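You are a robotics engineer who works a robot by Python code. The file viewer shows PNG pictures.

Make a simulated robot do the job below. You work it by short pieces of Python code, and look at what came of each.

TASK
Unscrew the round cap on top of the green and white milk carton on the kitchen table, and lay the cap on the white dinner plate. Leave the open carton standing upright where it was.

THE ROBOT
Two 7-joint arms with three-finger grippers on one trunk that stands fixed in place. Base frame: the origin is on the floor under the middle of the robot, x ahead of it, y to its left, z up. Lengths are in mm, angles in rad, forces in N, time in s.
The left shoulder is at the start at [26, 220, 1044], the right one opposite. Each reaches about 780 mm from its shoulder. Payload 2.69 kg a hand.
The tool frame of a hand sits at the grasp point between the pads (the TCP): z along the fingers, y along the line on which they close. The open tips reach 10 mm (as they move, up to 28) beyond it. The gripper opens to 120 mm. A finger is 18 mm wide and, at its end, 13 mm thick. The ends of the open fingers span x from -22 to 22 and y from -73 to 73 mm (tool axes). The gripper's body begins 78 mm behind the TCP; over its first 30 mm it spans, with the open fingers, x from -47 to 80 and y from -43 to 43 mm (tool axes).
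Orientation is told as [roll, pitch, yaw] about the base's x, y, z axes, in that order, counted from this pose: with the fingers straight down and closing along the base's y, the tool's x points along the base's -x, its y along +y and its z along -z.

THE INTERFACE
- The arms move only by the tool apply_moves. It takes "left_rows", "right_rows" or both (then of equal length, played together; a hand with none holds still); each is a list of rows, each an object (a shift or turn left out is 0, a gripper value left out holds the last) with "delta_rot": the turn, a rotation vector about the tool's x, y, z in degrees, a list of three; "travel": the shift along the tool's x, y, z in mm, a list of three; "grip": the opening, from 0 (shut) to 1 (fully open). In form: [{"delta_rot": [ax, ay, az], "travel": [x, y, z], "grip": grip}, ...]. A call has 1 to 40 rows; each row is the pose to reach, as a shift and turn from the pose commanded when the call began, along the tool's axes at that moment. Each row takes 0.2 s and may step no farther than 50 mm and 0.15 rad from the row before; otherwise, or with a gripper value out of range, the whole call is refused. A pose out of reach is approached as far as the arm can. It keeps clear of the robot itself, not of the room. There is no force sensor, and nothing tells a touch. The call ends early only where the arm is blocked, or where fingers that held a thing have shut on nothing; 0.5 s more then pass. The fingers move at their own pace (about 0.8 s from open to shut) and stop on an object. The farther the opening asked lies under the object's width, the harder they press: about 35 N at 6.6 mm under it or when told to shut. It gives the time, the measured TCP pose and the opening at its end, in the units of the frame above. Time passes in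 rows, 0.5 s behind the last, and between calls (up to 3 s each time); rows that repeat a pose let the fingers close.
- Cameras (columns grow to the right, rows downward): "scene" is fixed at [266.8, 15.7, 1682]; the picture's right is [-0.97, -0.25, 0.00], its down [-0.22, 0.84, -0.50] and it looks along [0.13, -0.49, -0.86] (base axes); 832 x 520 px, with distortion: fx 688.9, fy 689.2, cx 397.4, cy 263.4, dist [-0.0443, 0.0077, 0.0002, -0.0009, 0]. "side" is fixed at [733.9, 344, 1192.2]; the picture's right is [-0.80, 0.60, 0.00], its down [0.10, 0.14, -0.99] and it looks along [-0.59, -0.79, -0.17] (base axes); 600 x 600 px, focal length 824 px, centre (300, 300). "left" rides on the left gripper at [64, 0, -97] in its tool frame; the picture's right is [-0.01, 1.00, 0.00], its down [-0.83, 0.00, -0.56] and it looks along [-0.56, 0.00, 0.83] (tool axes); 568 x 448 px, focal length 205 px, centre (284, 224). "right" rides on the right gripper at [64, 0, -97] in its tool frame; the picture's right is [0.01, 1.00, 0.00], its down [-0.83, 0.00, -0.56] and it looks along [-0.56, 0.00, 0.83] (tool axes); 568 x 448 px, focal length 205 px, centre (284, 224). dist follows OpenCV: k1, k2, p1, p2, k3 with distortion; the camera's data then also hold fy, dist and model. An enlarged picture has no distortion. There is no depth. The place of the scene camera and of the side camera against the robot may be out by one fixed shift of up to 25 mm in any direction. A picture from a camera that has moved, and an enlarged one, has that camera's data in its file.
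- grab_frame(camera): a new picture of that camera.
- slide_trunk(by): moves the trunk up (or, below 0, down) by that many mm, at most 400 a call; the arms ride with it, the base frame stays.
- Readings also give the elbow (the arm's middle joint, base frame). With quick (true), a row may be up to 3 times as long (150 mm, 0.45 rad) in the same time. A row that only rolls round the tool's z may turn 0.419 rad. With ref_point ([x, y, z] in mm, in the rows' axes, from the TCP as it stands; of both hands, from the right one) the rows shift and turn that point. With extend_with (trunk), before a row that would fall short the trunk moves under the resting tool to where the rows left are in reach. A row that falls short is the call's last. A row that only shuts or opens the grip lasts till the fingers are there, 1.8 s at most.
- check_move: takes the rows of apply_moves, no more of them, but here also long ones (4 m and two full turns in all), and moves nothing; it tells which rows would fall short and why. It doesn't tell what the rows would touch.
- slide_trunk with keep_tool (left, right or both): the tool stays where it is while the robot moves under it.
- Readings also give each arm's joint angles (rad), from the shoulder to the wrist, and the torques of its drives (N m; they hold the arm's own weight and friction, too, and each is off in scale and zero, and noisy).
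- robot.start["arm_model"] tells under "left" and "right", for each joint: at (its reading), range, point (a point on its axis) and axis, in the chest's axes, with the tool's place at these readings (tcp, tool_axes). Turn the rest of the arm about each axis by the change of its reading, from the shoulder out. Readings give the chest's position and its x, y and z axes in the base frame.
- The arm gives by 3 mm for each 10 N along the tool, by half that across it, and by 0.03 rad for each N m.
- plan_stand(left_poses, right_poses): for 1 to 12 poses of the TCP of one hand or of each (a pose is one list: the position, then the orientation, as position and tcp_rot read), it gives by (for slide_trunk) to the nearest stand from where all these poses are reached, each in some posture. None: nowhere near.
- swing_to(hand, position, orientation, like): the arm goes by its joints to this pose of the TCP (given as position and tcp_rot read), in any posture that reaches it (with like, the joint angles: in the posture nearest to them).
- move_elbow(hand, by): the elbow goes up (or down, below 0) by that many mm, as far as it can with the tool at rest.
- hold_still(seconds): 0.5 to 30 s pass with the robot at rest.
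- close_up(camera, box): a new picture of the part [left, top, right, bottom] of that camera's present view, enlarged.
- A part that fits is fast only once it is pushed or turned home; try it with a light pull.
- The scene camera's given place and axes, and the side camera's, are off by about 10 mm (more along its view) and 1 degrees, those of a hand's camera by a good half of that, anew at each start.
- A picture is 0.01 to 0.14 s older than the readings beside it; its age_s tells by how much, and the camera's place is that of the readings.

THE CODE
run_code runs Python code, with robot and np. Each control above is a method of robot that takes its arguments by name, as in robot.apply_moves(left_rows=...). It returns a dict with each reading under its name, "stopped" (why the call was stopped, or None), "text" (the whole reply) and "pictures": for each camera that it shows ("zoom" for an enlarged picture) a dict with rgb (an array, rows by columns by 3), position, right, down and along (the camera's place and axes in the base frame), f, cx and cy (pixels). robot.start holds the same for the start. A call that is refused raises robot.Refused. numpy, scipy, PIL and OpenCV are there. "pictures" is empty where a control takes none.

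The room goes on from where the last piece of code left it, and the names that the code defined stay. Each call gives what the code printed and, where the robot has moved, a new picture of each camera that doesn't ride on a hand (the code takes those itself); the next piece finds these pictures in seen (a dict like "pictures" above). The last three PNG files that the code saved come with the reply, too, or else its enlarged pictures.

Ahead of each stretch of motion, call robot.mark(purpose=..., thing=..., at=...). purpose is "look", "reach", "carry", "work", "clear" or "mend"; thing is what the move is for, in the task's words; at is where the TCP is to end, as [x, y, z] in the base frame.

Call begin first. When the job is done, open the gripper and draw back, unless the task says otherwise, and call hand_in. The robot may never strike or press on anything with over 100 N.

Request:
begin()

```text
The code runs in /workdir/runs/start0.
time_s: 0.0
left_position: [280.8, -3.6, 1159.5]
left_tcp_rot: [-0.001, 0.0, 0.0]
left_gripper_width: 120.0
left_joint angles: [2.948, 0.119, 1.302, 1.319, -0.494, -1.773, 1.159]
left_joint torques: [8.27, 4.18, 2.19, -4.04, 0.02, -0.05, -0.03]
left_elbow: [169.6, 226.4, 1301.8]
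right_position: [265.5, -380.4, 1196.7]
right_tcp_rot: [0.008, -0.001, -0.005]
right_gripper_width: 120.3
right_joint angles: [2.96, -0.291, -1.396, 1.358, 0.543, -1.939, -1.166]
right_joint torques: [8.72, -1.62, -3.32, -3.98, -0.01, -0.01, -0.04]
right_elbow: [158.4, -166.2, 1298.7]
trunk travel left (down, up): [-407.0, 31.0]
chest position: [7.1, 0.9, 1049.5]
chest axes: [[0.962, -0.0004, -0.273], [0.0004, 1.0, 0.0], [0.273, -0.0001, 0.962]]
at 0 s; pictures: scene, side
```

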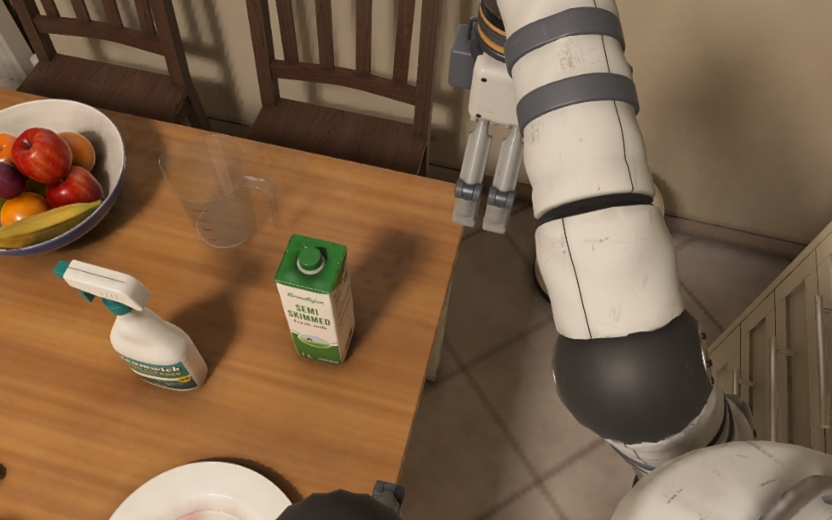

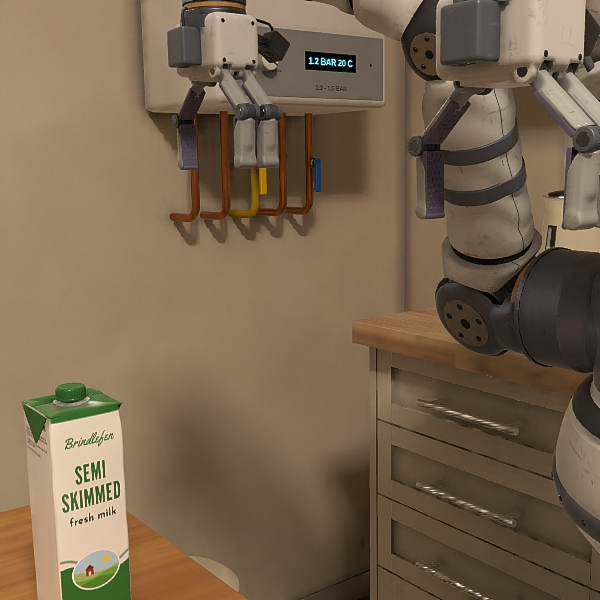

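```python
import json
from PIL import Image
s=robot.start
print(s.keys())
print(json.dumps(s['arm_model'],default=lambda o: np.array(o).tolist()))
for c in ['left','right']:
    r=robot.grab_frame(camera=c)
    p=r['pictures'][c]
    print({k:v for k,v in p.items() if k!='rgb'})
    Image.fromarray(p['rgb']).resize((1136,896),Image.LANCZOS).save(c+'.png')
    globals()['p0_'+c]=p
for c in ['scene','side']:
    print({k:v for k,v in s['pictures'][c].items() if k!='rgb'})
```

```text
dict_keys(['stopped', 'text', 'time_s', 'left_position', 'left_tcp_rot', 'left_gripper_width', 'left_joint angles', 'left_joint torques', 'left_elbow', 'right_position', 'right_tcp_rot', 'right_gripper_width', 'right_joint angles', 'right_joint torques', 'right_elbow', 'trunk travel left (down, up)', 'chest position', 'chest axes', 'pictures', 'arm_model'])
{"left": {"at": [2.94873, 0.11921, 1.30114, 1.32034, -0.49463, -1.77343, 1.1589], "range": [[-1.15192, 2.96706], [-0.40143, 2.56563], [-2.56563, 2.56563], [0.03491, 2.51327], [-2.86234, 2.86234], [-2.00713, 2.00713], [-3.00197, 3.00197]], "point": [[20.0, 154.2, 0.0], [20.0, 220.2, 0.0], [36.6, 230.6, 85.1], [83.5, 227.7, 285.5], [114.4, 160.5, 337.7], [173.2, -3.6, 392.7], [188.2, -3.6, 339.8]], "axis": [[0.0, -1.0, 0.0], [-0.9815, 0.0, 0.1917], [-0.1903, -0.1188, -0.9745], [0.9399, 0.2645, -0.2158], [-0.3217, 0.8977, -0.301], [-0.8815, -0.4001, -0.2509], [-0.2738, 0.0001, 0.9618]], "slides": [false, false, false, false, false, false, false], "tcp": [233.5, -3.6, 180.8], "tool_axes": [[-0.9618, 0.0003, -0.2738], [0.0004, 1.0, 0.0], [0.2738, -0.0001, -0.9618]]}, "right": {"at": [2.96025, -0.29077, -1.39539, 1.35856, 0.54245, -1.93889, -1.16553], "range": [[-1.15192, 2.96706], [-0.40143, 2.56563], [-2.56563, 2.56563], [0.03491, 2.51327], [-2.86234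, 2.86234], [-2.00713, 2.00713], [-3.00197, 3.00197]], "point": [[20.0, -154.2, 0.0], [20.0, -220.2, 0.0], [35.1, -195.2, 82.3], [76.6, -163.5, 281.4], [101.9, -224.0, 343.8], [148.3, -381.5, 424.0], [163.4, -381.1, 371.1]], "axis": [[0.0, -1.0, 0.0], [0.9836, 0.0, -0.1804], [0.1728, 0.2867, 0.9423], [0.9595, 0.1672, -0.2268], [0.254, -0.8617, 0.4392], [-0.8847, -0.3905, -0.2546], [0.2733, 0.0078, -0.9619]], "slides": [false, false, false, false, false, false, false], "tcp": [208.6, -379.8, 212.0], "tool_axes": [[-0.9619, 0.0041, -0.2733], [0.0018, 1.0, 0.0086], [0.2733, 0.0078, -0.9619]]}}
{'position': array([ 217.1,   -3.6, 1256.2]), 'right': array([4.3e-03, 1.0e+00, 3.0e-04]), 'down': array([ 0.8308, -0.0038,  0.5566]), 'along': array([ 0.5566, -0.0022, -0.8308]), 'f': 204.6, 'cx': 284.0, 'cy': 224.0, 'age_s': 0.021}
{'position': array([ 202.1, -381.9, 1292.7]), 'right': array([0.0014, 1.    , 0.0071]), 'down': array([ 0.8322, -0.0051,  0.5546]), 'along': array([ 0.5546,  0.0051, -0.8321]), 'f': 204.6, 'cx': 284.0, 'cy': 224.0, 'age_s': 0.027}
{'position': array([ 266.8,   15.7, 1682. ]), 'right': array([-0.9679, -0.2512,  0.    ]), 'down': array([-0.217 ,  0.8359, -0.5042]), 'along': array([ 0.1267, -0.488 , -0.8636]), 'f': 688.9, 'cx': 397.4, 'cy': 263.4, 'fy': 689.2, 'dist': array([-0.0443,  0.0077,  0.0002, -0.0009,  0.    ]), 'model': 'radial', 'age_s': 0.034}
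{'position': array([ 733.9,  344. , 1192.2]), 'right': array([-0.8009,  0.5988,  0.    ]), 'down': array([ 0.1019,  0.1363, -0.9854]), 'along': array([-0.5901, -0.7892, -0.1701]), 'f': 824.2, 'cx': 300.0, 'cy': 300.0, 'age_s': 0.024}
at 0 s; pictures: left.png, right.png
```

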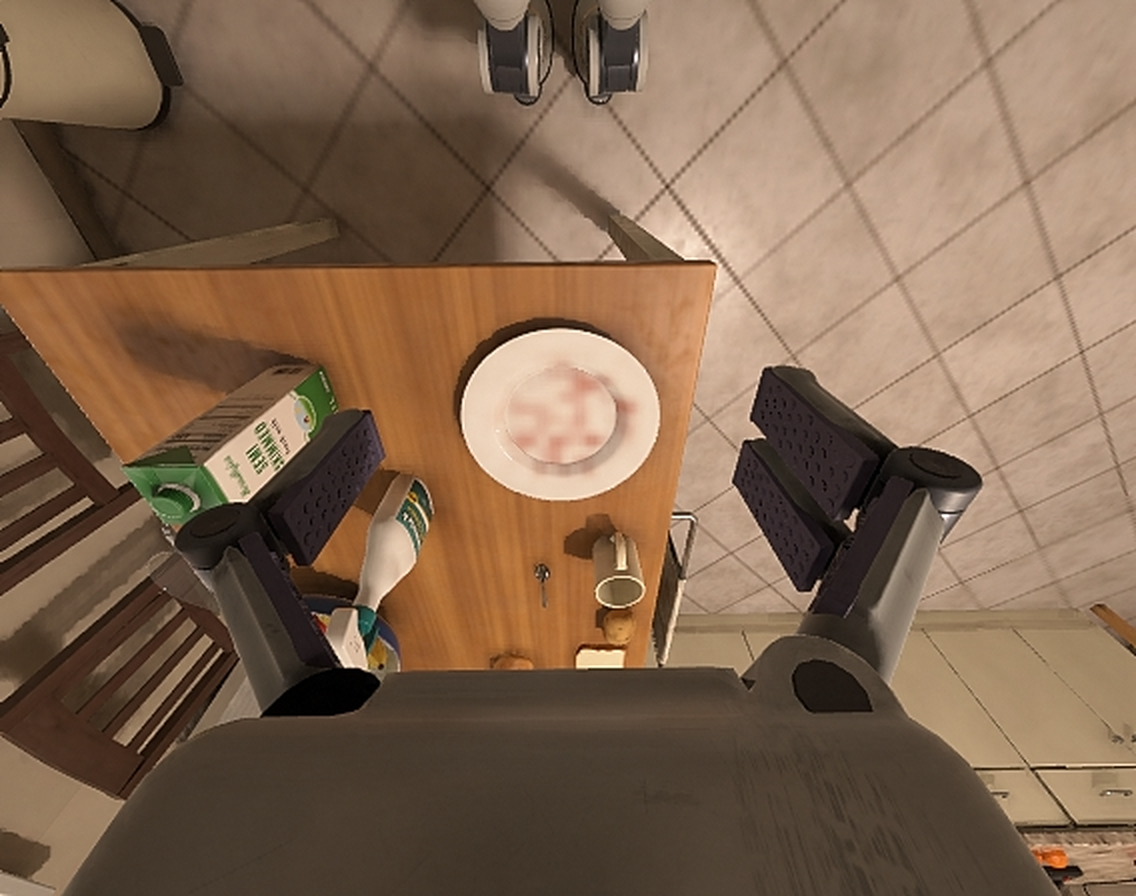

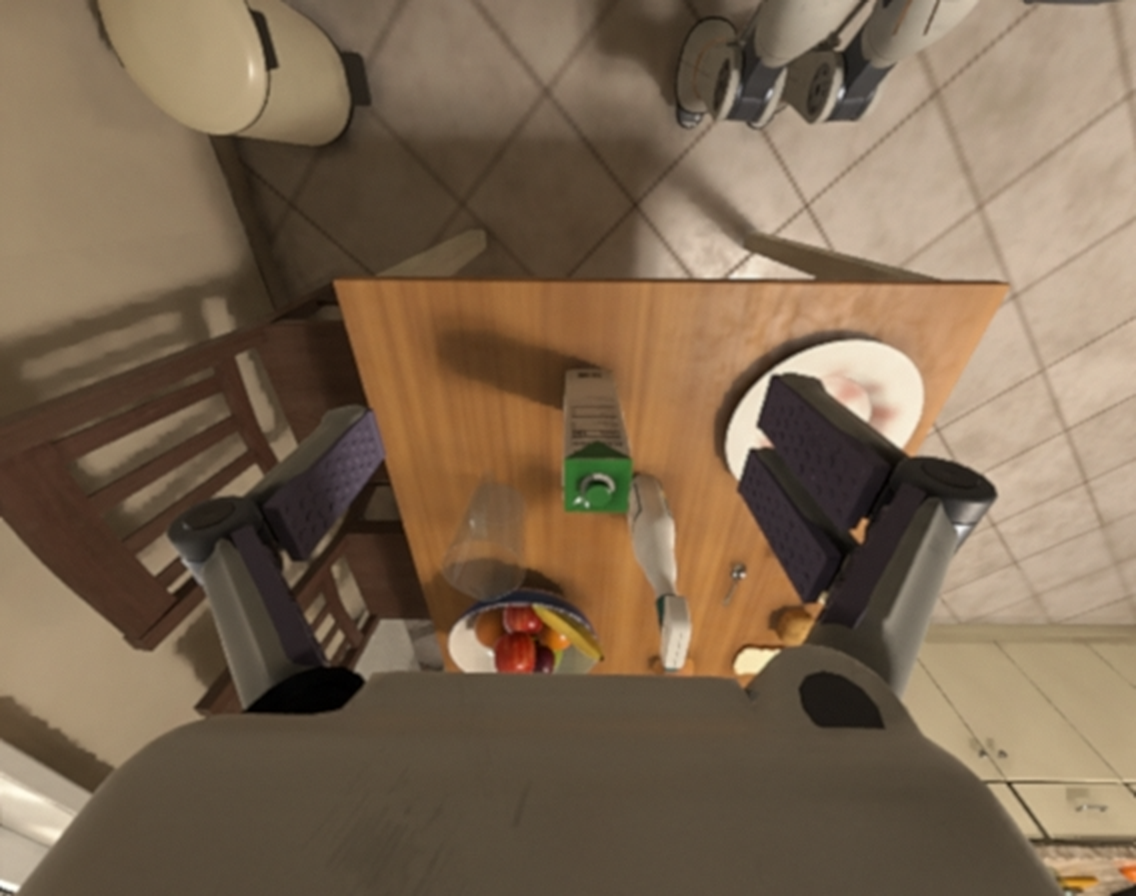

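```python
def zoom(cam,box,name):
    r=robot.close_up(camera=cam,box=box)
    p=r['pictures']['zoom']
    Image.fromarray(p['rgb']).save(name+'.png')
    print(name,p['rgb'].shape,{k:v for k,v in p.items() if k!='rgb'})
    return p
zs=zoom('scene',[240,220,390,370],'zs')
zd=zoom('side',[0,360,160,520],'zd')
zr=zoom('right',[250,175,350,275],'zr')
```

```text
zs (518, 832, 3) {'position': array([ 266.8,   15.7, 1682. ]), 'right': array([-0.9679, -0.2512,  0.    ]), 'down': array([-0.217 ,  0.8359, -0.5042]), 'along': array([ 0.1267, -0.488 , -0.8636]), 'f': 2375.7, 'cx': 700.7, 'cy': 149.8, 'age_s': 0.034}
zd (600, 600, 3) {'position': array([ 733.9,  344. , 1192.2]), 'right': array([-0.8009,  0.5988,  0.    ]), 'down': array([ 0.1019,  0.1363, -0.9854]), 'along': array([-0.5901, -0.7892, -0.1701]), 'f': 3090.9, 'cx': 1125.0, 'cy': -225.0, 'age_s': 0.024}
zr (448, 568, 3) {'position': array([ 202.1, -381.9, 1292.7]), 'right': array([0.0014, 1.    , 0.0071]), 'down': array([ 0.8322, -0.0051,  0.5546]), 'along': array([ 0.5546,  0.0051, -0.8321]), 'f': 916.5, 'cx': 212.3, 'cy': 219.5, 'age_s': 0.027}
at 0 s; pictures: zs.png, zd.png, zr.png
```

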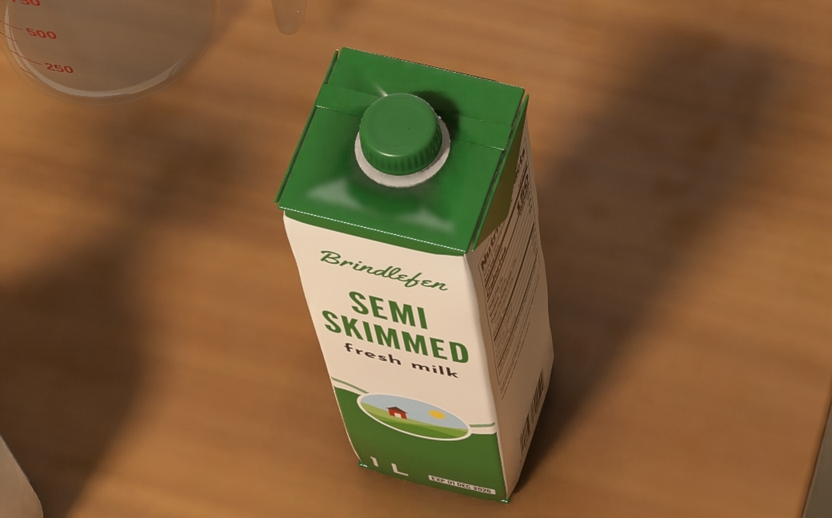

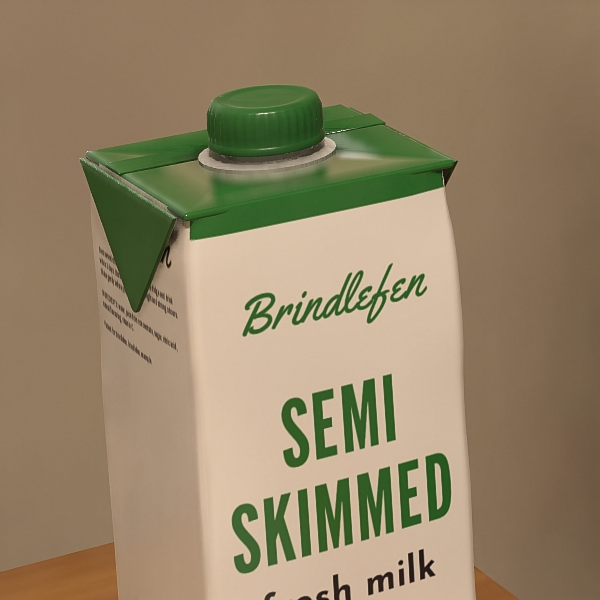

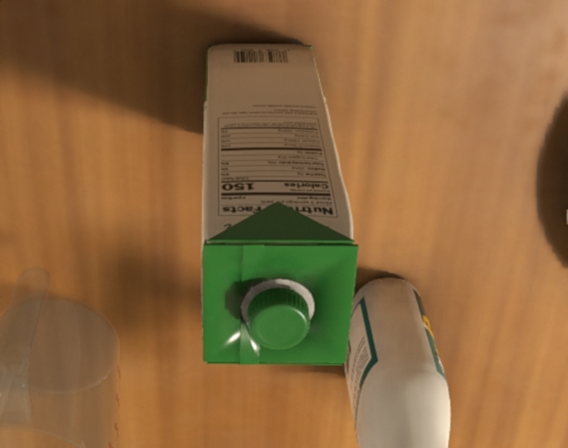

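```python
zl=zoom('left',[50,170,180,272],'zl')
zp=zoom('left',[220,155,340,255],'zp')
def ray(p,u,v):
    if 'dist' in p:
        import cv2
        K=np.array([[p['f'],0,p['cx']],[0,p['fy'],p['cy']],[0,0,1]])
        x,y=cv2.undistortPoints(np.array([[[u,v]]],float),K,np.array(p['dist']))[0,0]
    else:
        x,y=(u-p['cx'])/p['f'],(v-p['cy'])/p['f']
    d=np.array(p['right'])*x+np.array(p['down'])*y+np.array(p['along'])
    return np.array(p['position'],float),d/np.linalg.norm(d)
def tri(*rs):
    A=np.zeros((3,3));b=np.zeros(3)
    for o,d in rs:
        M=np.eye(3)-np.outer(d,d);A+=M;b+=M@o
    x=np.linalg.solve(A,b)
    return x,[round(float(np.linalg.norm(np.cross(x-o,d))),1) for o,d in rs]
def onz(p,u,v,z):
    o,d=ray(p,u,v);return o+d*(z-o[2])/d[2]
def proj(p,X):
    d=np.array(X,float)-p['position'];z=d@p['along']
    return np.array([p['cx']+p['f']*(d@p['right'])/z,p['cy']+p['f']*(d@p['down'])/z])
np.set_printoptions(precision=1,suppress=True)
print('cap top',tri(ray(zs,398,122),ray(zd,265,97),ray(zr,279,326)))
print('top corner +x +y',tri(ray(zs,280,207),ray(zd,188,219),ray(zr,345,365)))
print('top corner -x +y',tri(ray(zs,469,252),ray(zd,456,161),ray(zr,356,244)))
print('top corner -x -y',tri(ray(zs,525,90),ray(zd,340,105),ray(zr,204,243)))
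print('top corner +x -y',tri(ray(zs,341,48),ray(zd,85,152),ray(zr,204,362)))
print('bot corner -x +y',tri(ray(zs,507,501),ray(zr,311,44)))
```

```text
zl (448, 568, 3) {'position': array([ 217.1,   -3.6, 1256.2]), 'right': array([4.3e-03, 1.0e+00, 3.0e-04]), 'down': array([ 0.8308, -0.0038,  0.5566]), 'along': array([ 0.5566, -0.0022, -0.8308]), 'f': 893.8, 'cx': 1022.4, 'cy': 237.1, 'age_s': 0.021}
zp (448, 568, 3) {'position': array([ 217.1,   -3.6, 1256.2]), 'right': array([4.3e-03, 1.0e+00, 3.0e-04]), 'down': array([ 0.8308, -0.0038,  0.5566]), 'along': array([ 0.5566, -0.0022, -0.8308]), 'f': 916.5, 'cx': 301.9, 'cy': 309.1, 'age_s': 0.021}
cap top (array([ 467.2, -355.4,  989. ]), [5.5, 1.8, 7.0])
top corner +x +y (array([ 500.4, -321.4,  974.8]), [4.8, 0.9, 4.9])
top corner -x +y (array([ 433. , -322.2,  974.8]), [4.2, 2.3, 6.3])
top corner -x -y (array([ 433.9, -388.1,  973.4]), [4.5, 3.1, 7.3])
top corner +x -y (array([ 501.1, -387.9,  973.6]), [5.1, 1.2, 6.2])
bot corner -x +y (array([ 432.3, -319.4,  760. ]), [5.6, 5.6])
at 0 s; pictures: zl.png, zp.png
```

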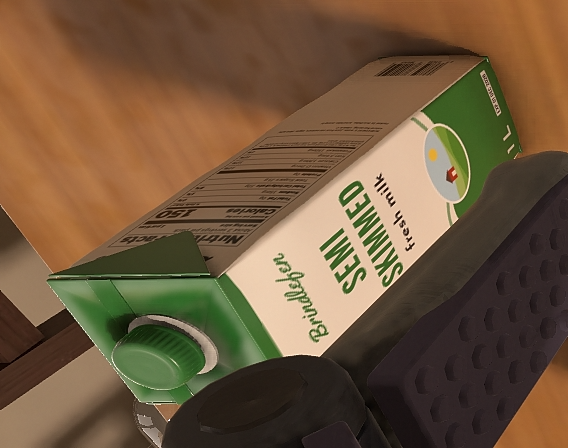

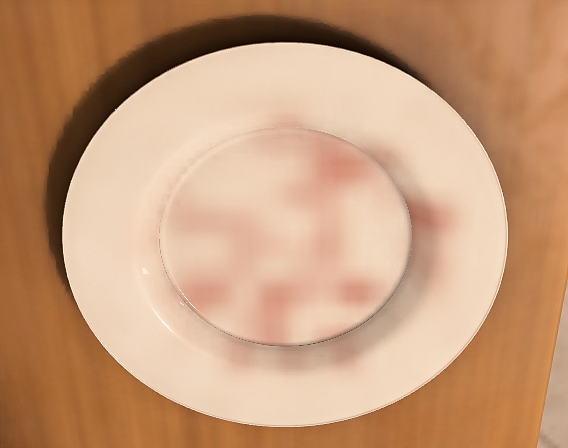

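```python
print('cap top',tri(ray(zs,398,122),ray(zd,265,97),ray(zr,279,326),ray(zl,148,366)))
print('cap top LR',tri(ray(zr,279,326),ray(zl,148,366)))
print('top corner -x +y',tri(ray(zs,469,252),ray(zd,456,161),ray(zr,356,244),ray(zl,217,278)),tri(ray(zr,356,244),ray(zl,217,278)))
print('top corner -x -y',tri(ray(zs,525,90),ray(zd,340,105),ray(zr,204,243),ray(zl,48,279)),tri(ray(zr,204,243),ray(zl,48,279)))
print('bot corner -x +y',tri(ray(zs,507,501),ray(zr,311,44),ray(zl,488,56)),tri(ray(zr,311,44),ray(zl,488,56)))
# table corner near left
print('table corner +y',tri(ray(p0_left,715/2,264/2),ray(p0_right,1008/2,284/2)))
print('table corner -y',tri(ray(s['pictures']['scene'],469,186),ray(p0_right,334/2,280/2)))
for z in [750,760,775]:
    print(z,[onz(zp,u,v,z) for u,v in [(285,42),(285,426),(62,235),(508,235),(285,128),(285,346),(160,237),(411,237)]])
print('spray top',tri(ray(s['pictures']['scene'],62,268),ray(p0_right,674/2,668/2)))
print('spray base', onz(s['pictures']['scene'],200,388,755),onz(s['pictures']['scene'],140,378,755))
print('jug base', onz(s['pictures']['scene'],226,225,755))
print('jug handle', onz(s['pictures']['scene'],270,185,880))
print(s['text'])
```

```text
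cap top (array([ 465.3, -356.8,  987.5]), [6.7, 3.3, 6.6, 6.0])
cap top LR (array([ 456.7, -351.6,  990.7]), [1.4, 1.4])
top corner -x +y (array([ 431.3, -323.2,  973.3]), [5.5, 3.7, 5.6, 5.5]) (array([ 424.6, -319.2,  975.6]), [1.4, 1.4])
top corner -x -y (array([ 431.9, -389.5,  972.4]), [5.5, 4.5, 6.9, 5.7]) (array([ 423.3, -383.5,  976.8]), [1.0, 1.0])
bot corner -x +y (array([ 428.9, -320.2,  757.9]), [9.0, 3.4, 7.7]) (array([ 422.1, -317.7,  762.9]), [3.2, 3.2])
table corner +y (array([306.6, 157.6, 770.4]), [6.5, 6.5])
table corner -y (array([ 316.5, -670.9,  760.8]), [9.7, 9.7])
750 [array([377.4, -13.6, 750. ]), array([658.5, -17.7, 750. ]), array([ 499.3, -156. ,  750. ]), array([500.6, 125.3, 750. ]), array([428.2, -14.3, 750. ]), array([586.5, -16.6, 750. ]), array([501. , -94.3, 750. ]), array([501.7,  64.2, 750. ])]
760 [array([374.2, -13.4, 760. ]), array([649.7, -17.4, 760. ]), array([ 493.7, -153. ,  760. ]), array([495. , 122.7, 760. ]), array([424. , -14.1, 760. ]), array([579.2, -16.4, 760. ]), array([495.4, -92.5, 760. ]), array([496.1,  62.9, 760. ])]
775 [array([369.5, -13.1, 775. ]), array([636.7, -17. , 775. ]), array([ 485.4, -148.4,  775. ]), array([486.6, 118.9, 775. ]), array([417.8, -13.8, 775. ]), array([568.3, -16. , 775. ]), array([487. , -89.8, 775. ]), array([487.7,  60.9, 775. ])]
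spray top (array([ 717.7, -251.8, 1023.9]), [5.7, 5.7])
spray base [ 621.8 -240.5  755. ] [ 711.  -232.4  755. ]
jug base [ 688.6 -508.1  755. ]
jug handle [ 595.8 -518.3  880. ]
time_s: 0.0
left_position: [280.8, -3.6, 1159.5]
left_tcp_rot: [-0.001, 0.0, 0.0]
left_gripper_width: 120.0
left_joint angles: [2.948, 0.119, 1.302, 1.319, -0.494, -1.773, 1.159]
left_joint torques: [8.27, 4.18, 2.19, -4.04, 0.02, -0.05, -0.03]
left_elbow: [169.6, 226.4, 1301.8]
right_position: [265.5, -380.4, 1196.7]
right_tcp_rot: [0.008, -0.001, -0.005]
right_gripper_width: 120.3
right_joint angles: [2.96, -0.291, -1.396, 1.358, 0.543, -1.939, -1.166]
right_joint torques: [8.72, -1.62, -3.32, -3.98, -0.01, -0.01, -0.04]
right_elbow: [158.4, -166.2, 1298.7]
trunk travel left (down, up): [-407.0, 31.0]
chest position: [7.1, 0.9, 1049.5]
chest axes: [[0.962, -0.0004, -0.273], [0.0004, 1.0, 0.0], [0.273, -0.0001, 0.962]]
at 0 s; pictures: none, as the robot has not moved
```

```python
from scipy.spatial.transform import Rotation as Rot, Slerp
from scipy.optimize import least_squares
np.set_printoptions(precision=3,suppress=True)
R0=np.diag([-1.,1,-1])
def rpy2R(r): return Rot.from_euler('xyz',r).as_matrix()@R0
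def R2rpy(R): return Rot.from_matrix(R@R0.T).as_euler('xyz')
def Rz(a): return Rot.from_euler('z',a).as_matrix()
def Rside(a,yaw=0):
    a=np.radians(a)
    z=np.array([0,-np.cos(a),-np.sin(a)]);x=np.array([0,-np.sin(a),np.cos(a)]);y=np.cross(z,x)
    return Rz(np.radians(yaw))@np.c_[x,y,z]
AM=s['arm_model']
def fk(h,q,st):
    m=AM[h];R=np.eye(3);t=np.zeros(3);pts=[]
    for i in range(7):
        ax=np.array(m['axis'][i]);ax/=np.linalg.norm(ax);p=np.array(m['point'][i])
        pts.append(R@p+t)
        Ri=Rot.from_rotvec(ax*(q[i]-m['at'][i])).as_matrix()
        t=R@(p-Ri@p)+t;R=R@Ri
    C=np.array(st['chest axes']).T;c=np.array(st['chest position'])
    return C@(R@np.array(m['tcp'])+t)+c, C@R@np.array(m['tool_axes']).T, np.array([C@p+c for p in pts])
for h in ['left','right']:
    P,R,pts=fk(h,s[h+'_joint angles'],s);print(P,R2rpy(R));print(pts)
def pose(p,R): return [float(v) for v in list(p)+list(R2rpy(R))]
for a in [0,10,20,30]:
  for y in [-354,-344]:
    for z in [880,915]:
        r=robot.plan_stand(left_poses=[pose([461,y,z],Rside(a))])
        print(a,y,z,r['text'][:200].replace('\n',' | '))
```

```text
[ 281.072   -3.236 1159.872] [-0.002 -0.    -0.001]
[[  26.402  155.092 1044.04 ]
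 [  26.428  221.092 1044.04 ]
 [  65.691  231.459 1121.348]
 [ 165.627  228.47  1301.267]
 [ 209.573  161.298 1343.125]
 [ 281.059   -2.799 1380.181]
 [ 281.011   -2.908 1325.197]]
[ 265.604 -378.989 1196.667] [ 0.007 -0.001 -0.004]
[[  26.278 -153.308 1044.04 ]
 [  26.252 -219.308 1044.04 ]
 [  63.272 -194.303 1119.076]
 [ 157.589 -162.596 1299.259]
 [ 198.929 -223.068 1352.439]
 [ 265.372 -380.544 1417.074]
 [ 265.481 -380.18  1362.062]]
code5:29: UserWarning: Gimbal lock detected. Setting third angle to zero since it is not possible to uniquely determine all angles.
  r=robot.plan_stand(left_poses=[pose([461,y,z],Rside(a))])
0 -354 880 by: -200.0
0 -354 915 by: -200.0
0 -344 880 by: -200.0
0 -344 915 by: -200.0
10 -354 880 by: -200.0
10 -354 915 by: None
10 -344 880 by: -200.0
10 -344 915 by: -100.0
20 -354 880 by: None
20 -354 915 by: None
20 -344 880 by: None
20 -344 915 by: None
30 -354 880 by: None
30 -354 915 by: None
30 -344 880 by: None
30 -344 915 by: None
at 0 s; pictures: scene, side
```

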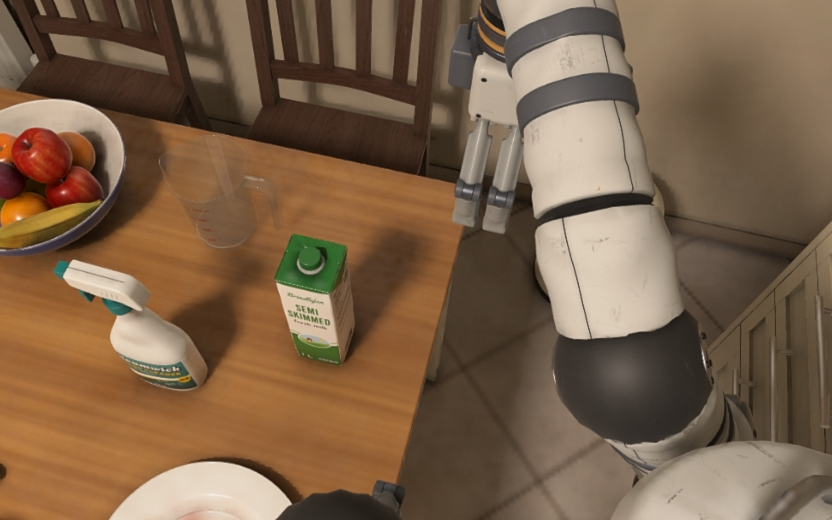

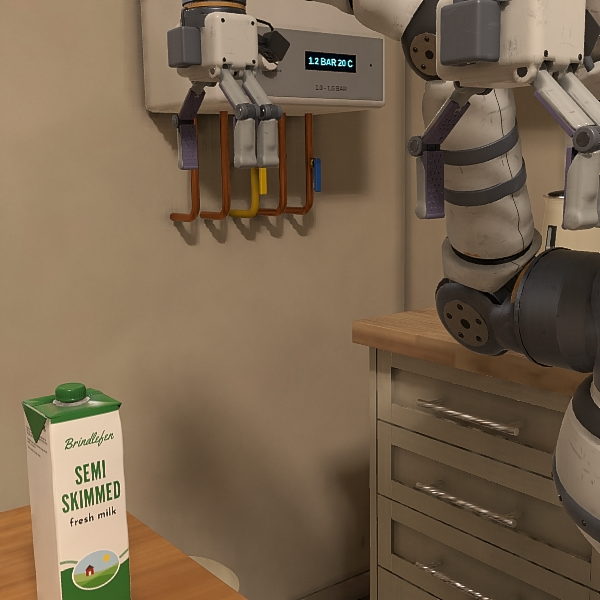

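```python
import warnings; warnings.filterwarnings('ignore')
Rp=[pose([461,-354,1005],R0),pose([461,-354,1035],R0),pose([490,-20,800],R0)]
print(robot.plan_stand(right_poses=Rp)['text'])
for a in [-5,0,5,10]:
  for y in [-350,-344,-338,-332]:
    out=[]
    for z in [880,900,920]:
        r=robot.plan_stand(left_poses=[pose([461,y,z],Rside(a))]*3,right_poses=Rp)
        r2=robot.plan_stand(left_poses=[pose([461,y,z],Rside(a))])
        out.append((z,r['by'],r2['by']))
    print(a,y,out)
```

```text
by: 0.0
-5 -350 [(880, None, -200.0), (900, None, -200.0), (920, -100.0, -200.0)]
-5 -344 [(880, -100.0, -200.0), (900, -100.0, -200.0), (920, -100.0, -200.0)]
-5 -338 [(880, -100.0, -200.0), (900, -100.0, -200.0), (920, -100.0, -200.0)]
-5 -332 [(880, -100.0, -200.0), (900, -100.0, -200.0), (920, -100.0, -200.0)]
0 -350 [(880, None, -200.0), (900, -100.0, -200.0), (920, -100.0, -200.0)]
0 -344 [(880, -100.0, -200.0), (900, -100.0, -200.0), (920, -100.0, -200.0)]
0 -338 [(880, -100.0, -200.0), (900, -100.0, -200.0), (920, -100.0, -200.0)]
0 -332 [(880, -100.0, -200.0), (900, -100.0, -200.0), (920, -100.0, -200.0)]
5 -350 [(880, -100.0, -200.0), (900, -100.0, -200.0), (920, -100.0, -100.0)]
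5 -344 [(880, -100.0, -200.0), (900, -100.0, -200.0), (920, -100.0, -100.0)]
5 -338 [(880, -100.0, -200.0), (900, -100.0, -200.0), (920, -100.0, -100.0)]
5 -332 [(880, -100.0, -200.0), (900, -100.0, -200.0), (920, -100.0, -100.0)]
10 -350 [(880, None, -200.0), (900, None, -200.0), (920, None, None)]
10 -344 [(880, -100.0, -200.0), (900, -100.0, -100.0), (920, -100.0, -100.0)]
10 -338 [(880, -100.0, -200.0), (900, -100.0, -100.0), (920, -100.0, -100.0)]
10 -332 [(880, -100.0, -200.0), (900, -100.0, -100.0), (920, -100.0, -100.0)]
at 0 s; pictures: scene, side
```

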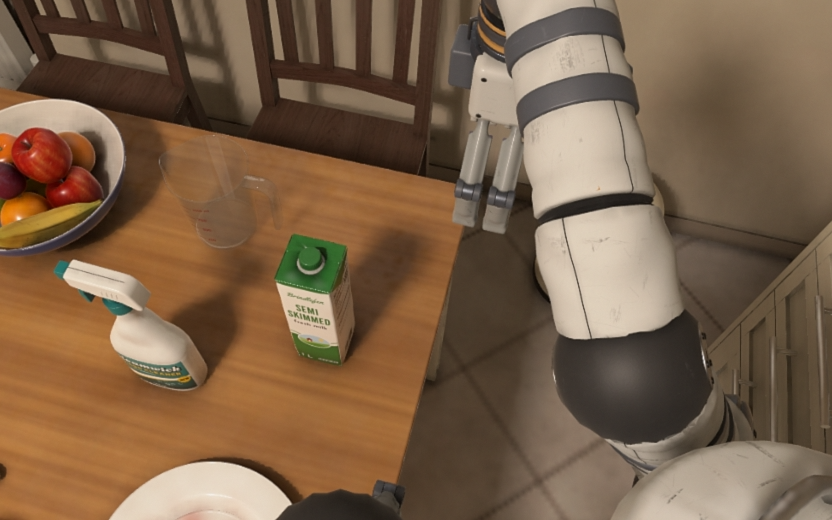

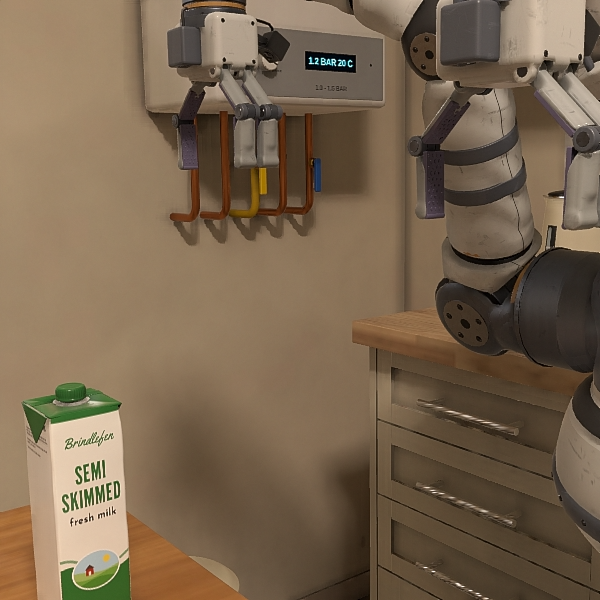

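```python
robot.mark(purpose="reach",thing="milk carton",at=[461,-344,905])
st=robot.slide_trunk(by=-100)
print(st['text'])
for h in ['left','right']:
    P,R,pts=fk(h,st[h+'_joint angles'],st);print(P,R2rpy(R));print(pts)
zr1=zoom('right',[250,180,370,300],'zr1')
zl1=zoom('left',[10,180,160,298],'zl1')
```

```text
time_s: 1.8
left_position: [293.9, -4.4, 1046.0]
left_tcp_rot: [0.001, 0.052, 0.003]
left_gripper_width: 120.0
left_joint angles: [2.958, 0.154, 1.667, 1.37, -0.682, -1.911, 1.429]
left_joint torques: [8.61, 3.91, 3.14, -3.27, 0.07, -0.05, -0.06]
left_elbow: [245.1, 235.3, 1158.9]
right_position: [305.1, -379.9, 1056.4]
right_tcp_rot: [0.006, 0.149, -0.004]
right_gripper_width: 120.3
right_joint angles: [2.96, -0.309, -1.597, 1.384, 0.613, -2.009, -1.312]
right_joint torques: [10.19, -1.77, -4.39, -2.79, -0.16, 0.0, 0.0]
right_elbow: [242.4, -158.6, 1151.5]
trunk travel left (down, up): [-307.0, 131.0]
chest position: [41.8, 0.9, 945.3]
chest axes: [[0.8656, 0.0, -0.5007], [0.0, 1.0, 0.0], [0.5007, 0.0, 0.8656]]
the left hand was carried 13.0 mm aside
the right hand was carried 40.0 mm aside
[ 294.27    -2.791 1045.955] [0.002 0.054 0.003]
[[  59.112  155.1    935.286]
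 [  59.112  221.1    935.286]
 [ 115.213  234.51  1000.848]
 [ 247.024  237.857 1158.903]
 [ 277.956  167.431 1206.639]
 [ 306.074   -3.165 1265.947]
 [ 303.079   -3.061 1211.044]]
[ 305.232 -378.907 1056.073] [ 0.007  0.15  -0.003]
[[  59.112 -153.3    935.286]
 [  59.112 -219.3    935.286]
 [ 113.101 -192.779  998.593]
 [ 244.106 -157.775 1153.445]
 [ 285.243 -219.874 1204.878]
 [ 338.024 -380.572 1274.026]
 [ 329.886 -380.188 1219.619]]
zr1 (448, 568, 3) {'position': array([ 256.2, -380.6, 1158.7]), 'right': array([-0.   ,  1.   ,  0.008]), 'down': array([ 0.905, -0.003,  0.426]), 'along': array([ 0.426,  0.007, -0.905]), 'f': 763.7, 'cx': 186.9, 'cy': 164.3, 'age_s': 0.027}
zl1 (448, 568, 3) {'position': array([ 234.8,   -4.6, 1144.5]), 'right': array([0.002, 1.   , 0.001]), 'down': array([ 0.86 , -0.002,  0.51 ]), 'along': array([ 0.51,  0.  , -0.86]), 'f': 774.7, 'cx': 1037.5, 'cy': 167.2, 'age_s': 0.022}
at 2 s; pictures: scene, side, zr1.png, zl1.png
```

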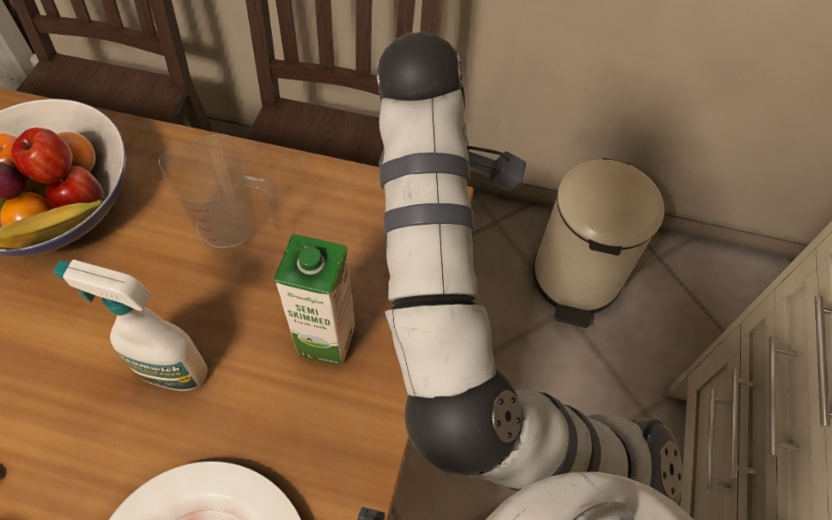

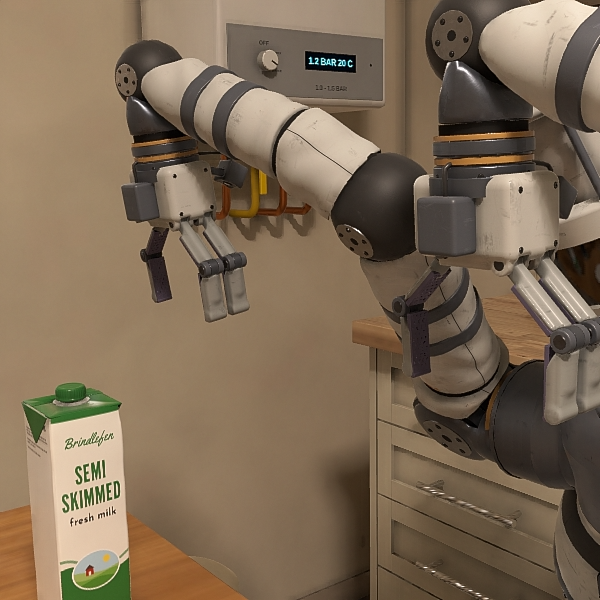

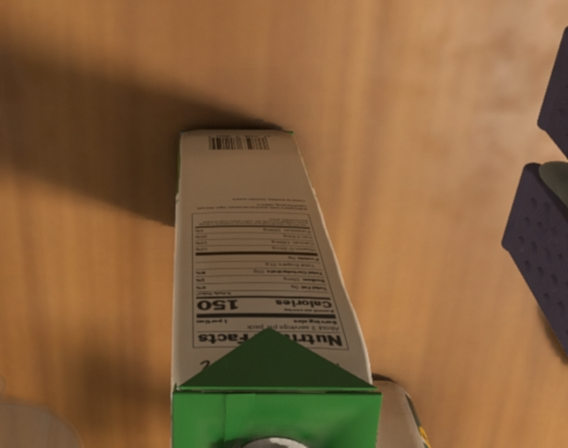

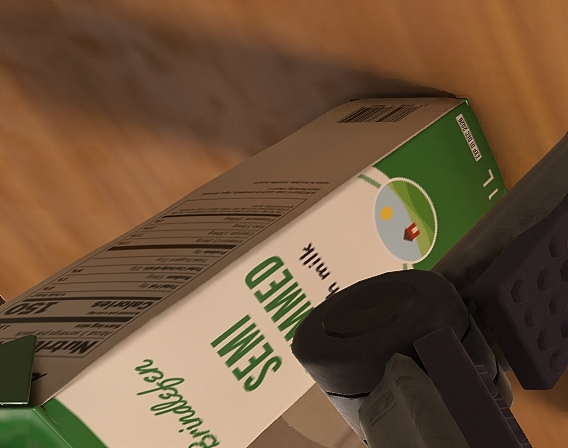

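```python
print(tri(ray(zr,356,244),ray(zl,217,278),ray(zr1,382,393),ray(zl1,35,408)))
print(tri(ray(zr,311,44),ray(zl,488,56),ray(zr1,293,131),ray(zl1,468,99)))
cmd={h:(np.array(st[h+'_position'],float),rpy2R(st[h+'_tcp_rot'])) for h in ['left','right']}
def mkrows(h,poses):
    P0,Rc=cmd[h];rows=[];prev=np.zeros(3);pp,pr=P0,Rc;ms=0;ma=0
    for P,R,g in poses:
        rv=Rot.from_matrix(Rc.T@R).as_rotvec();n=np.linalg.norm(rv)
        if n>1e-6:
            c=[rv/n*(n+2*np.pi*k) for k in (-1,0,1)]
            rv=min(c,key=lambda v:np.linalg.norm(v-prev))
        prev=rv
        row={'delta_rot':[float(v) for v in np.degrees(rv)],'travel':[float(v) for v in Rc.T@(np.array(P)-P0)]}
        if g is not None: row['grip']=float(g)
        rows.append(row)
        ms=max(ms,np.linalg.norm(P-pp));ma=max(ma,Rot.from_matrix(pr.T@R).magnitude());pp,pr=np.array(P),R
    print(h,len(rows),'rows, max step',round(ms,1),round(ma,3))
    return rows
def ik(h,P,R,st,q0,elb=None):
    rg=np.array(AM[h]['range'])
    def f(q):
        p,r,pts=fk(h,q,st)
        e=np.r_[(p-P),300*Rot.from_matrix(r.T@R).as_rotvec(),0.05*(q-q0)]
        if elb is not None: e=np.r_[e,0.01*(pts[3]-elb)]
        return e
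    q=least_squares(f,np.clip(q0,rg[:,0]+1e-3,rg[:,1]-1e-3),bounds=(rg[:,0],rg[:,1])).x
    p,r,pts=fk(h,q,st)
    return q,np.linalg.norm(p-P),Rot.from_matrix(r.T@R).magnitude(),pts[3]
qr=np.array(st['right_joint angles']);ql=np.array(st['left_joint angles'])
for e in [[270,-150,1150],[200,-290,1300],[250,-450,1150],[300,-400,950]]:
    print(e,ik('right',np.array([461,-354,1005]),R0,st,qr,np.array(e)))
for e in [[270,50,1150],[350,150,1050],[350,150,900],[270,50,700]]:
    print(e,ik('left',np.array([461,-346,895]),Rside(0),st,ql,np.array(e)))
```

```text
(array([ 423.679, -318.861,  974.619]), [2.7, 0.4, 1.7, 1.1])
(array([ 421.836, -317.749,  760.69 ]), [4.3, 2.2, 1.0, 3.3])
[270, -150, 1150] (array([ 2.883, -0.209, -1.24 ,  1.045,  0.837, -1.844, -0.808]), np.float64(0.004787701152074365), 1.1041118883581444e-05, array([ 270.51 , -185.178, 1134.654]))
[200, -290, 1300] (array([ 2.967, -0.172, -1.058,  1.045,  0.692, -1.777, -0.735]), np.float64(0.01353298217507821), 3.076747298799951e-05, array([ 257.07 , -193.944, 1149.227]))
[250, -450, 1150] (array([ 2.967, -0.172, -1.058,  1.045,  0.692, -1.777, -0.735]), np.float64(0.037425966852465686), 8.725246444332891e-05, array([ 257.076, -193.996, 1149.228]))
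[300, -400, 950] (array([ 2.699, -0.235, -1.615,  1.045,  1.122, -2.007, -0.924]), np.float64(0.025857238206393695), 2.6964663356072758e-05, array([ 297.005, -179.124, 1100.797]))
[270, 50, 1150] (array([ 2.325, -0.401,  0.915,  0.864,  1.266, -0.629,  0.893]), np.float64(0.03986395164853869), 6.407328200552652e-05, array([315.518,  86.663, 977.466]))
[350, 150, 1050] (array([ 2.325, -0.401,  0.915,  0.864,  1.266, -0.629,  0.893]), np.float64(0.01682272077271542), 2.549686511093262e-05, array([315.526,  86.658, 977.401]))
[350, 150, 900] (array([ 1.976, -0.296,  1.607,  0.863, -0.086, -0.413,  1.52 ]), np.float64(0.007562656524526786), 9.103429875628443e-06, array([327.626, 109.168, 904.172]))
[270, 50, 700] (array([ 1.666, -0.401,  2.227,  0.864, -1.266, -0.629,  2.049]), np.float64(0.0328003272283063), 5.255287306232218e-05, array([302.008,  86.589, 843.06 ]))
at 2 s; pictures: none, as the robot has not moved
```

```python
def ease(t,a=0.2):
    t=np.clip(t,0,1);v=1/(1-a)
    return np.where(t<a,v*t*t/(2*a),np.where(t>1-a,1-v*(1-t)**2/(2*a),v*(t-a/2)))*1.0
def bez(pts,t):
    pts=[np.array(p,float) for p in pts]
    while len(pts)>1: pts=[(1-t)*a+t*b for a,b in zip(pts[:-1],pts[1:])]
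    return pts[0]
def slerp(A,B,t): return A@Rot.from_rotvec(Rot.from_matrix(A.T@B).as_rotvec()*t).as_matrix()
N=28;YAW0=-3.55
LP=[];RP=[]
for i in range(1,N+1):
    t=float(ease(i/N,0.1))
    LP.append((bez([cmd['left'][0],[459,-130,900],[459,-285,895]],float(ease(i/N))),slerp(cmd['left'][1],Rside(0),float(ease(i/(N-3)))),1.0))
    tp=float(ease(i/N))
    RP.append((bez([cmd['right'][0],[459,-353,1040]],tp),Rz(YAW0*t)@slerp(cmd['right'][1],R0,tp),1-0.55*tp))
lr=mkrows('left',LP);rr=mkrows('right',RP)
print(robot.check_move(left_rows=lr,right_rows=rr)['text'])
q=ql.copy();q2=qr.copy()
for (P,R,g),(P2,R2,g2) in list(zip(LP,RP))[1::2]:
    q,e,ea,el=ik('left',P,R,st,q);q2,e2,ea2,el2=ik('right',P2,R2,st,q2)
    print(P.round(),q.round(2),round(e,1),el.round(),'|',q2.round(2),round(e2,1))
```

```text
left 28 rows, max step 20.2 0.103
right 28 rows, max step 7.0 0.141
right hand would fall short: row 3, 4, 5, 6, 7, 8, 9, 10, 11, 12 (row 3: joint 1, 6 at its end (1 is at the shoulder); short by 4.0 mm and 0.122 rad; another posture of the arm reaches the last pose; with extend_with the robot looks for a place from which the rows are in reach)
[ 299.   -8. 1041.] [ 2.94  0.15  1.66  1.36 -0.68 -1.89  1.44] 0.0 [ 252.  237. 1155.] | [ 2.97 -0.3  -1.58  1.38  0.62 -2.01 -1.2 ] 1.4
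[ 314.  -21. 1028.] [ 2.88  0.16  1.64  1.33 -0.67 -1.82  1.48] 0.0 [ 265.  239. 1142.] | [ 2.97 -0.29 -1.56  1.38  0.65 -2.01 -0.92] 5.6
[ 338.  -41. 1007.] [ 2.78  0.17  1.61  1.3  -0.64 -1.71  1.52] 0.0 [ 285.  241. 1120.] | [ 2.97 -0.28 -1.54  1.37  0.69 -2.01 -0.6 ] 7.7
[362. -64. 986.] [ 2.67  0.17  1.59  1.26 -0.62 -1.59  1.57] 0.0 [ 304.  242. 1095.] | [ 2.97 -0.27 -1.52  1.34  0.74 -2.01 -0.28] 7.4
[383. -88. 967.] [ 2.57  0.17  1.58  1.23 -0.59 -1.46  1.61] 0.0 [ 319.  244. 1068.] | [ 2.97 -0.26 -1.51  1.31  0.78 -2.01  0.05] 4.9
[ 402. -113.  950.] [ 2.47  0.18  1.57  1.22 -0.55 -1.31  1.65] 0.0 [ 331.  245. 1041.] | [ 2.97 -0.25 -1.49  1.27  0.82 -2.01  0.38] 1.0
[ 418. -137.  935.] [ 2.37  0.19  1.58  1.23 -0.52 -1.15  1.69] 0.0 [ 340.  247. 1014.] | [ 2.94 -0.25 -1.51  1.24  0.87 -2.01  0.69] 0.0
[ 431. -163.  923.] [ 2.27  0.19  1.59  1.25 -0.48 -0.97  1.73] 0.0 [346. 247. 986.] | [ 2.91 -0.26 -1.53  1.21  0.92 -2.01  0.99] 0.0
[ 442. -188.  913.] [ 2.17  0.18  1.61  1.29 -0.45 -0.78  1.76] 0.0 [350. 244. 957.] | [ 2.88 -0.25 -1.54  1.17  0.95 -2.01  1.31] 0.0
[ 450. -215.  905.] [ 2.06  0.15  1.64  1.33 -0.42 -0.58  1.78] 0.0 [351. 237. 927.] | [ 2.86 -0.24 -1.54  1.11  0.97 -2.01  1.64] 0.0
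[ 456. -241.  899.] [ 1.97  0.1   1.67  1.33 -0.4  -0.42  1.77] 0.0 [350. 221. 901.] | [ 2.85 -0.22 -1.51  1.03  0.98 -2.01  1.98] 0.0
[ 458. -265.  896.] [ 1.92  0.03  1.69  1.28 -0.39 -0.34  1.76] 0.0 [347. 200. 887.] | [ 2.85 -0.19 -1.46  0.94  0.97 -2.01  2.33] 0.0
[ 459. -280.  895.] [ 1.91 -0.03  1.7   1.23 -0.39 -0.34  1.75] 0.0 [345. 185. 885.] | [ 2.85 -0.16 -1.41  0.88  0.95 -2.01  2.65] 0.0
[ 459. -285.  895.] [ 1.91 -0.05  1.7   1.21 -0.39 -0.34  1.75] 0.0 [344. 180. 885.] | [ 2.85 -0.15 -1.4   0.86  0.95 -2.01  2.77] 0.0
at 2 s; pictures: scene, side
```

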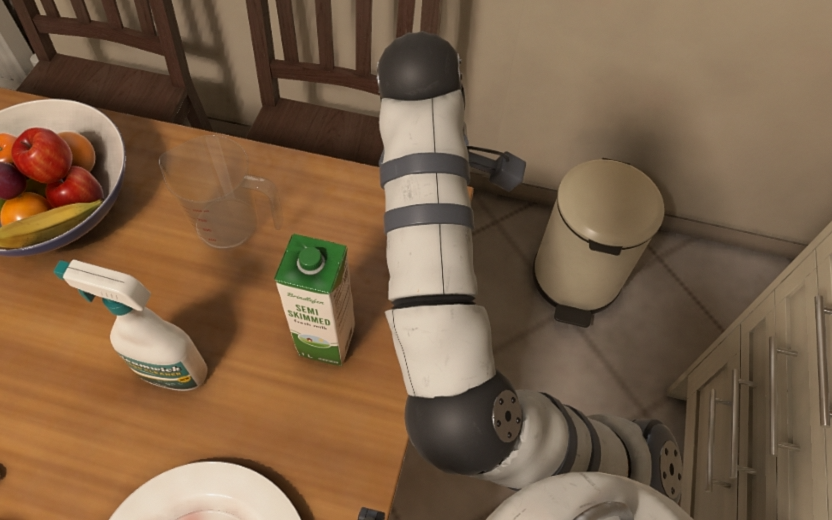

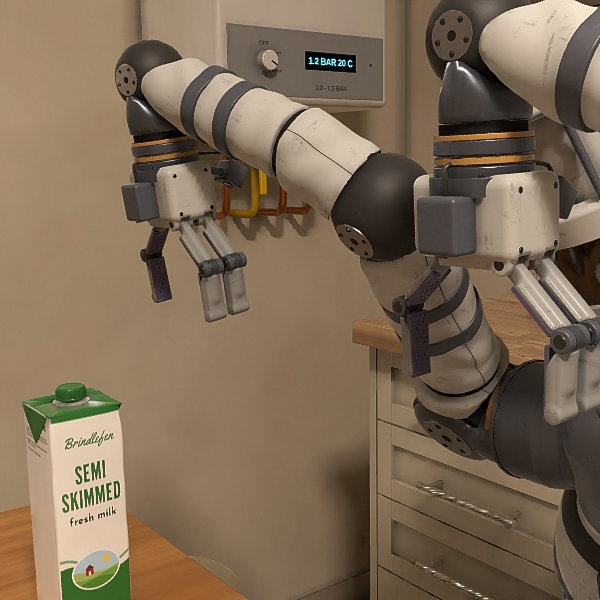

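```python
Pe=np.array([459,-353,1036.]);Re=Rz(YAW0)@R0
qe,e,ea,el=ik('right',Pe,Re,st,np.array([2.9,-0.15,-1.2,0.86,0.85,-1.9,2.8]));print(qe,e,el)
Pf0,Rf0,_=fk('right',qr,st);dP=cmd['right'][0]-Pf0
RP=[]
for i in range(1,N+1):
    t=float(ease(i/N,0.1));tp=float(ease(i/N))
    q=qr+(qe-qr)*tp;q[6]=qr[6]+(qe[6]-qr[6])*t
    q[0]-=0.03*np.sin(np.pi*i/N); q[5]+=0.03*np.sin(np.pi*i/N)
    P,R,_=fk('right',q,st);R=Rot.from_matrix(R).as_matrix()
    RP.append((P+dP*(1-tp),R,1-0.55*tp))
RP[-1]=(Pe,Re,0.45)
print(np.array([np.r_[p[0],p[1][:,2]] for p in RP])[1::2])
rr=mkrows('right',RP)
print(robot.check_move(left_rows=lr,right_rows=rr)['text'])
```

```text
[ 2.916 -0.147 -1.228  0.889  0.812 -1.935  2.808] 5.981582930709666e-07 [ 265.103 -203.188 1142.431]
[[ 308.771 -381.7   1054.382   -0.154   -0.001   -0.988]
 [ 317.452 -384.016 1051.725   -0.156   -0.012   -0.988]
 [ 331.109 -386.286 1048.331   -0.155   -0.026   -0.988]
 [ 346.375 -387.675 1044.661   -0.151   -0.038   -0.988]
 [ 361.503 -387.94  1041.105   -0.143   -0.047   -0.989]
 [ 376.368 -387.049 1037.832   -0.131   -0.052   -0.99 ]
 [ 390.857 -384.998 1035.001   -0.117   -0.054   -0.992]
 [ 404.871 -381.81  1032.754   -0.101   -0.053   -0.993]
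 [ 418.331 -377.533 1031.206   -0.082   -0.048   -0.995]
 [ 431.172 -372.238 1030.438   -0.062   -0.04    -0.997]
 [ 443.354 -366.015 1030.492   -0.04    -0.029   -0.999]
 [ 453.4   -359.701 1031.503   -0.019   -0.017   -1.   ]
 [ 458.529 -355.209 1033.475   -0.006   -0.007   -1.   ]
 [ 459.    -353.    1036.       0.       0.      -1.   ]]
right 28 rows, max step 7.9 0.148
every row is in reach
at 2 s; pictures: scene, side
```

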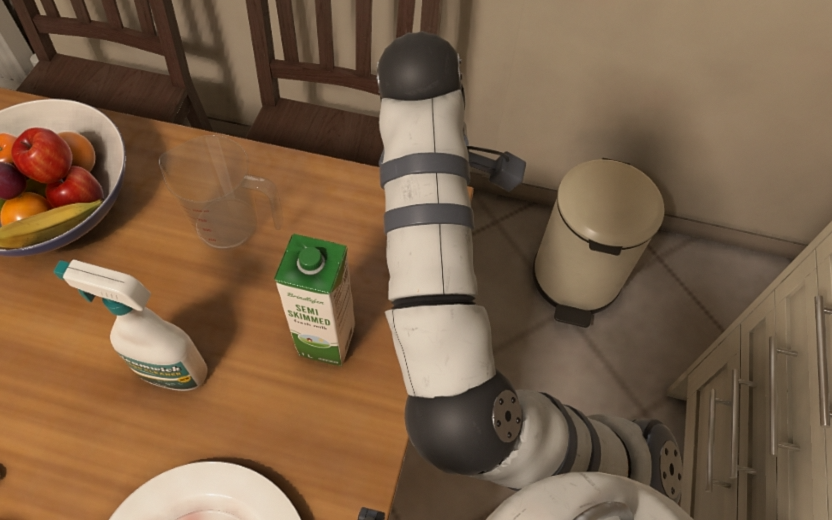

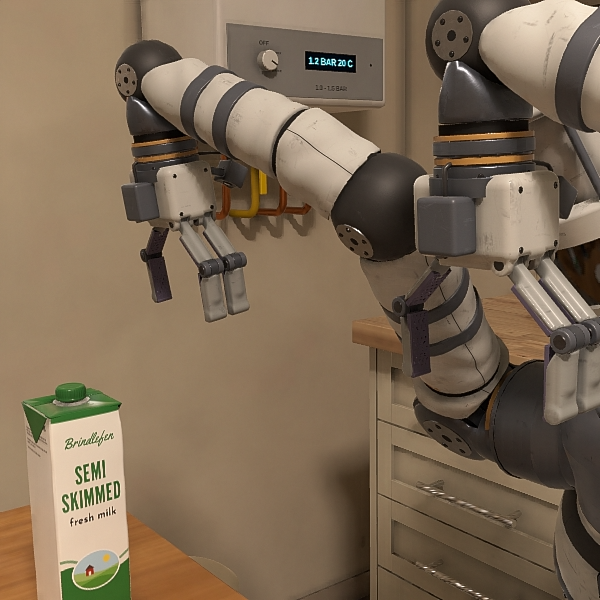

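```python
RP=[(np.r_[P[:2],max(P[2],1036)],R,g) for P,R,g in RP]
rr=mkrows('right',RP)
c=robot.check_move(left_rows=lr,right_rows=rr)['text'];print(c)
assert 'every row' in c
robot.mark(purpose="reach",thing="milk carton (left hand) and its cap (right hand)",at=[459,-285,895])
st=robot.apply_moves(left_rows=lr,right_rows=rr)
print(st['text'])
cmd['left']=LP[-1][:2];cmd['right']=RP[-1][:2]
def frame(c,name):
    p=robot.grab_frame(camera=c)['pictures'][c]
    Image.fromarray(p['rgb']).resize((p['rgb'].shape[1]*2,p['rgb'].shape[0]*2),Image.LANCZOS).save(name+'.png')
    print({k:v for k,v in p.items() if k!='rgb'})
    return p
l2=frame('left','l2');r2=frame('right','r2')
zd2=zoom('side',[0,300,160,460],'zd2')
```

```text
right 28 rows, max step 7.9 0.148
every row is in reach
time_s: 7.8
left_position: [457.9, -284.6, 893.0]
left_tcp_rot: [1.927, 1.565, -2.793]
left_gripper_width: 120.0
left_joint angles: [1.911, -0.042, 1.688, 1.21, -0.351, -0.346, 1.721]
left_joint torques: [14.92, -0.87, 6.51, 2.21, 0.54, 0.3, 0.03]
left_elbow: [346.8, 183.2, 883.3]
right_position: [458.6, -352.5, 1033.8]
right_tcp_rot: [-0.001, 0.003, 2.734]
right_gripper_width: 56.0
right_joint angles: [2.819, -0.18, -1.457, 0.908, 0.993, -2.011, 2.731]
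right_joint torques: [14.69, -1.55, -4.42, -2.51, 0.0, 0.07, -0.06]
right_elbow: [279.6, -196.7, 1129.8]
left joints allow a turn about the tool's z of: [5.236, -2.269]
right joints allow a turn about the tool's z of: [0.175, -5.76]
trunk travel left (down, up): [-307.0, 131.0]
chest position: [41.6, 1.0, 945.5]
chest axes: [[0.8658, -0.0001, -0.5004], [0.0, 1.0, -0.0001], [0.5004, 0.0001, 0.8658]]
{'position': array([ 457.8, -189.5,  956.3]), 'right': array([-1.   ,  0.007,  0.001]), 'down': array([ 0.003,  0.555, -0.832]), 'along': array([-0.006, -0.832, -0.555]), 'f': 204.6, 'cx': 284.0, 'cy': 224.0, 'age_s': 0.036}
{'position': array([ 517. , -377.2, 1131.1]), 'right': array([-0.394, -0.919,  0.001]), 'down': array([-0.765,  0.328,  0.554]), 'along': array([-0.509,  0.218, -0.833]), 'f': 204.6, 'cx': 284.0, 'cy': 224.0, 'age_s': 0.041}
zd2 (600, 600, 3) {'position': array([ 733.9,  344. , 1192.2]), 'right': array([-0.801,  0.599,  0.   ]), 'down': array([ 0.102,  0.136, -0.985]), 'along': array([-0.59 , -0.789, -0.17 ]), 'f': 3090.9, 'cx': 1125.0, 'cy': 0.0, 'age_s': 0.038}
at 8 s; pictures: scene, side, l2.png, r2.png, zd2.png
```

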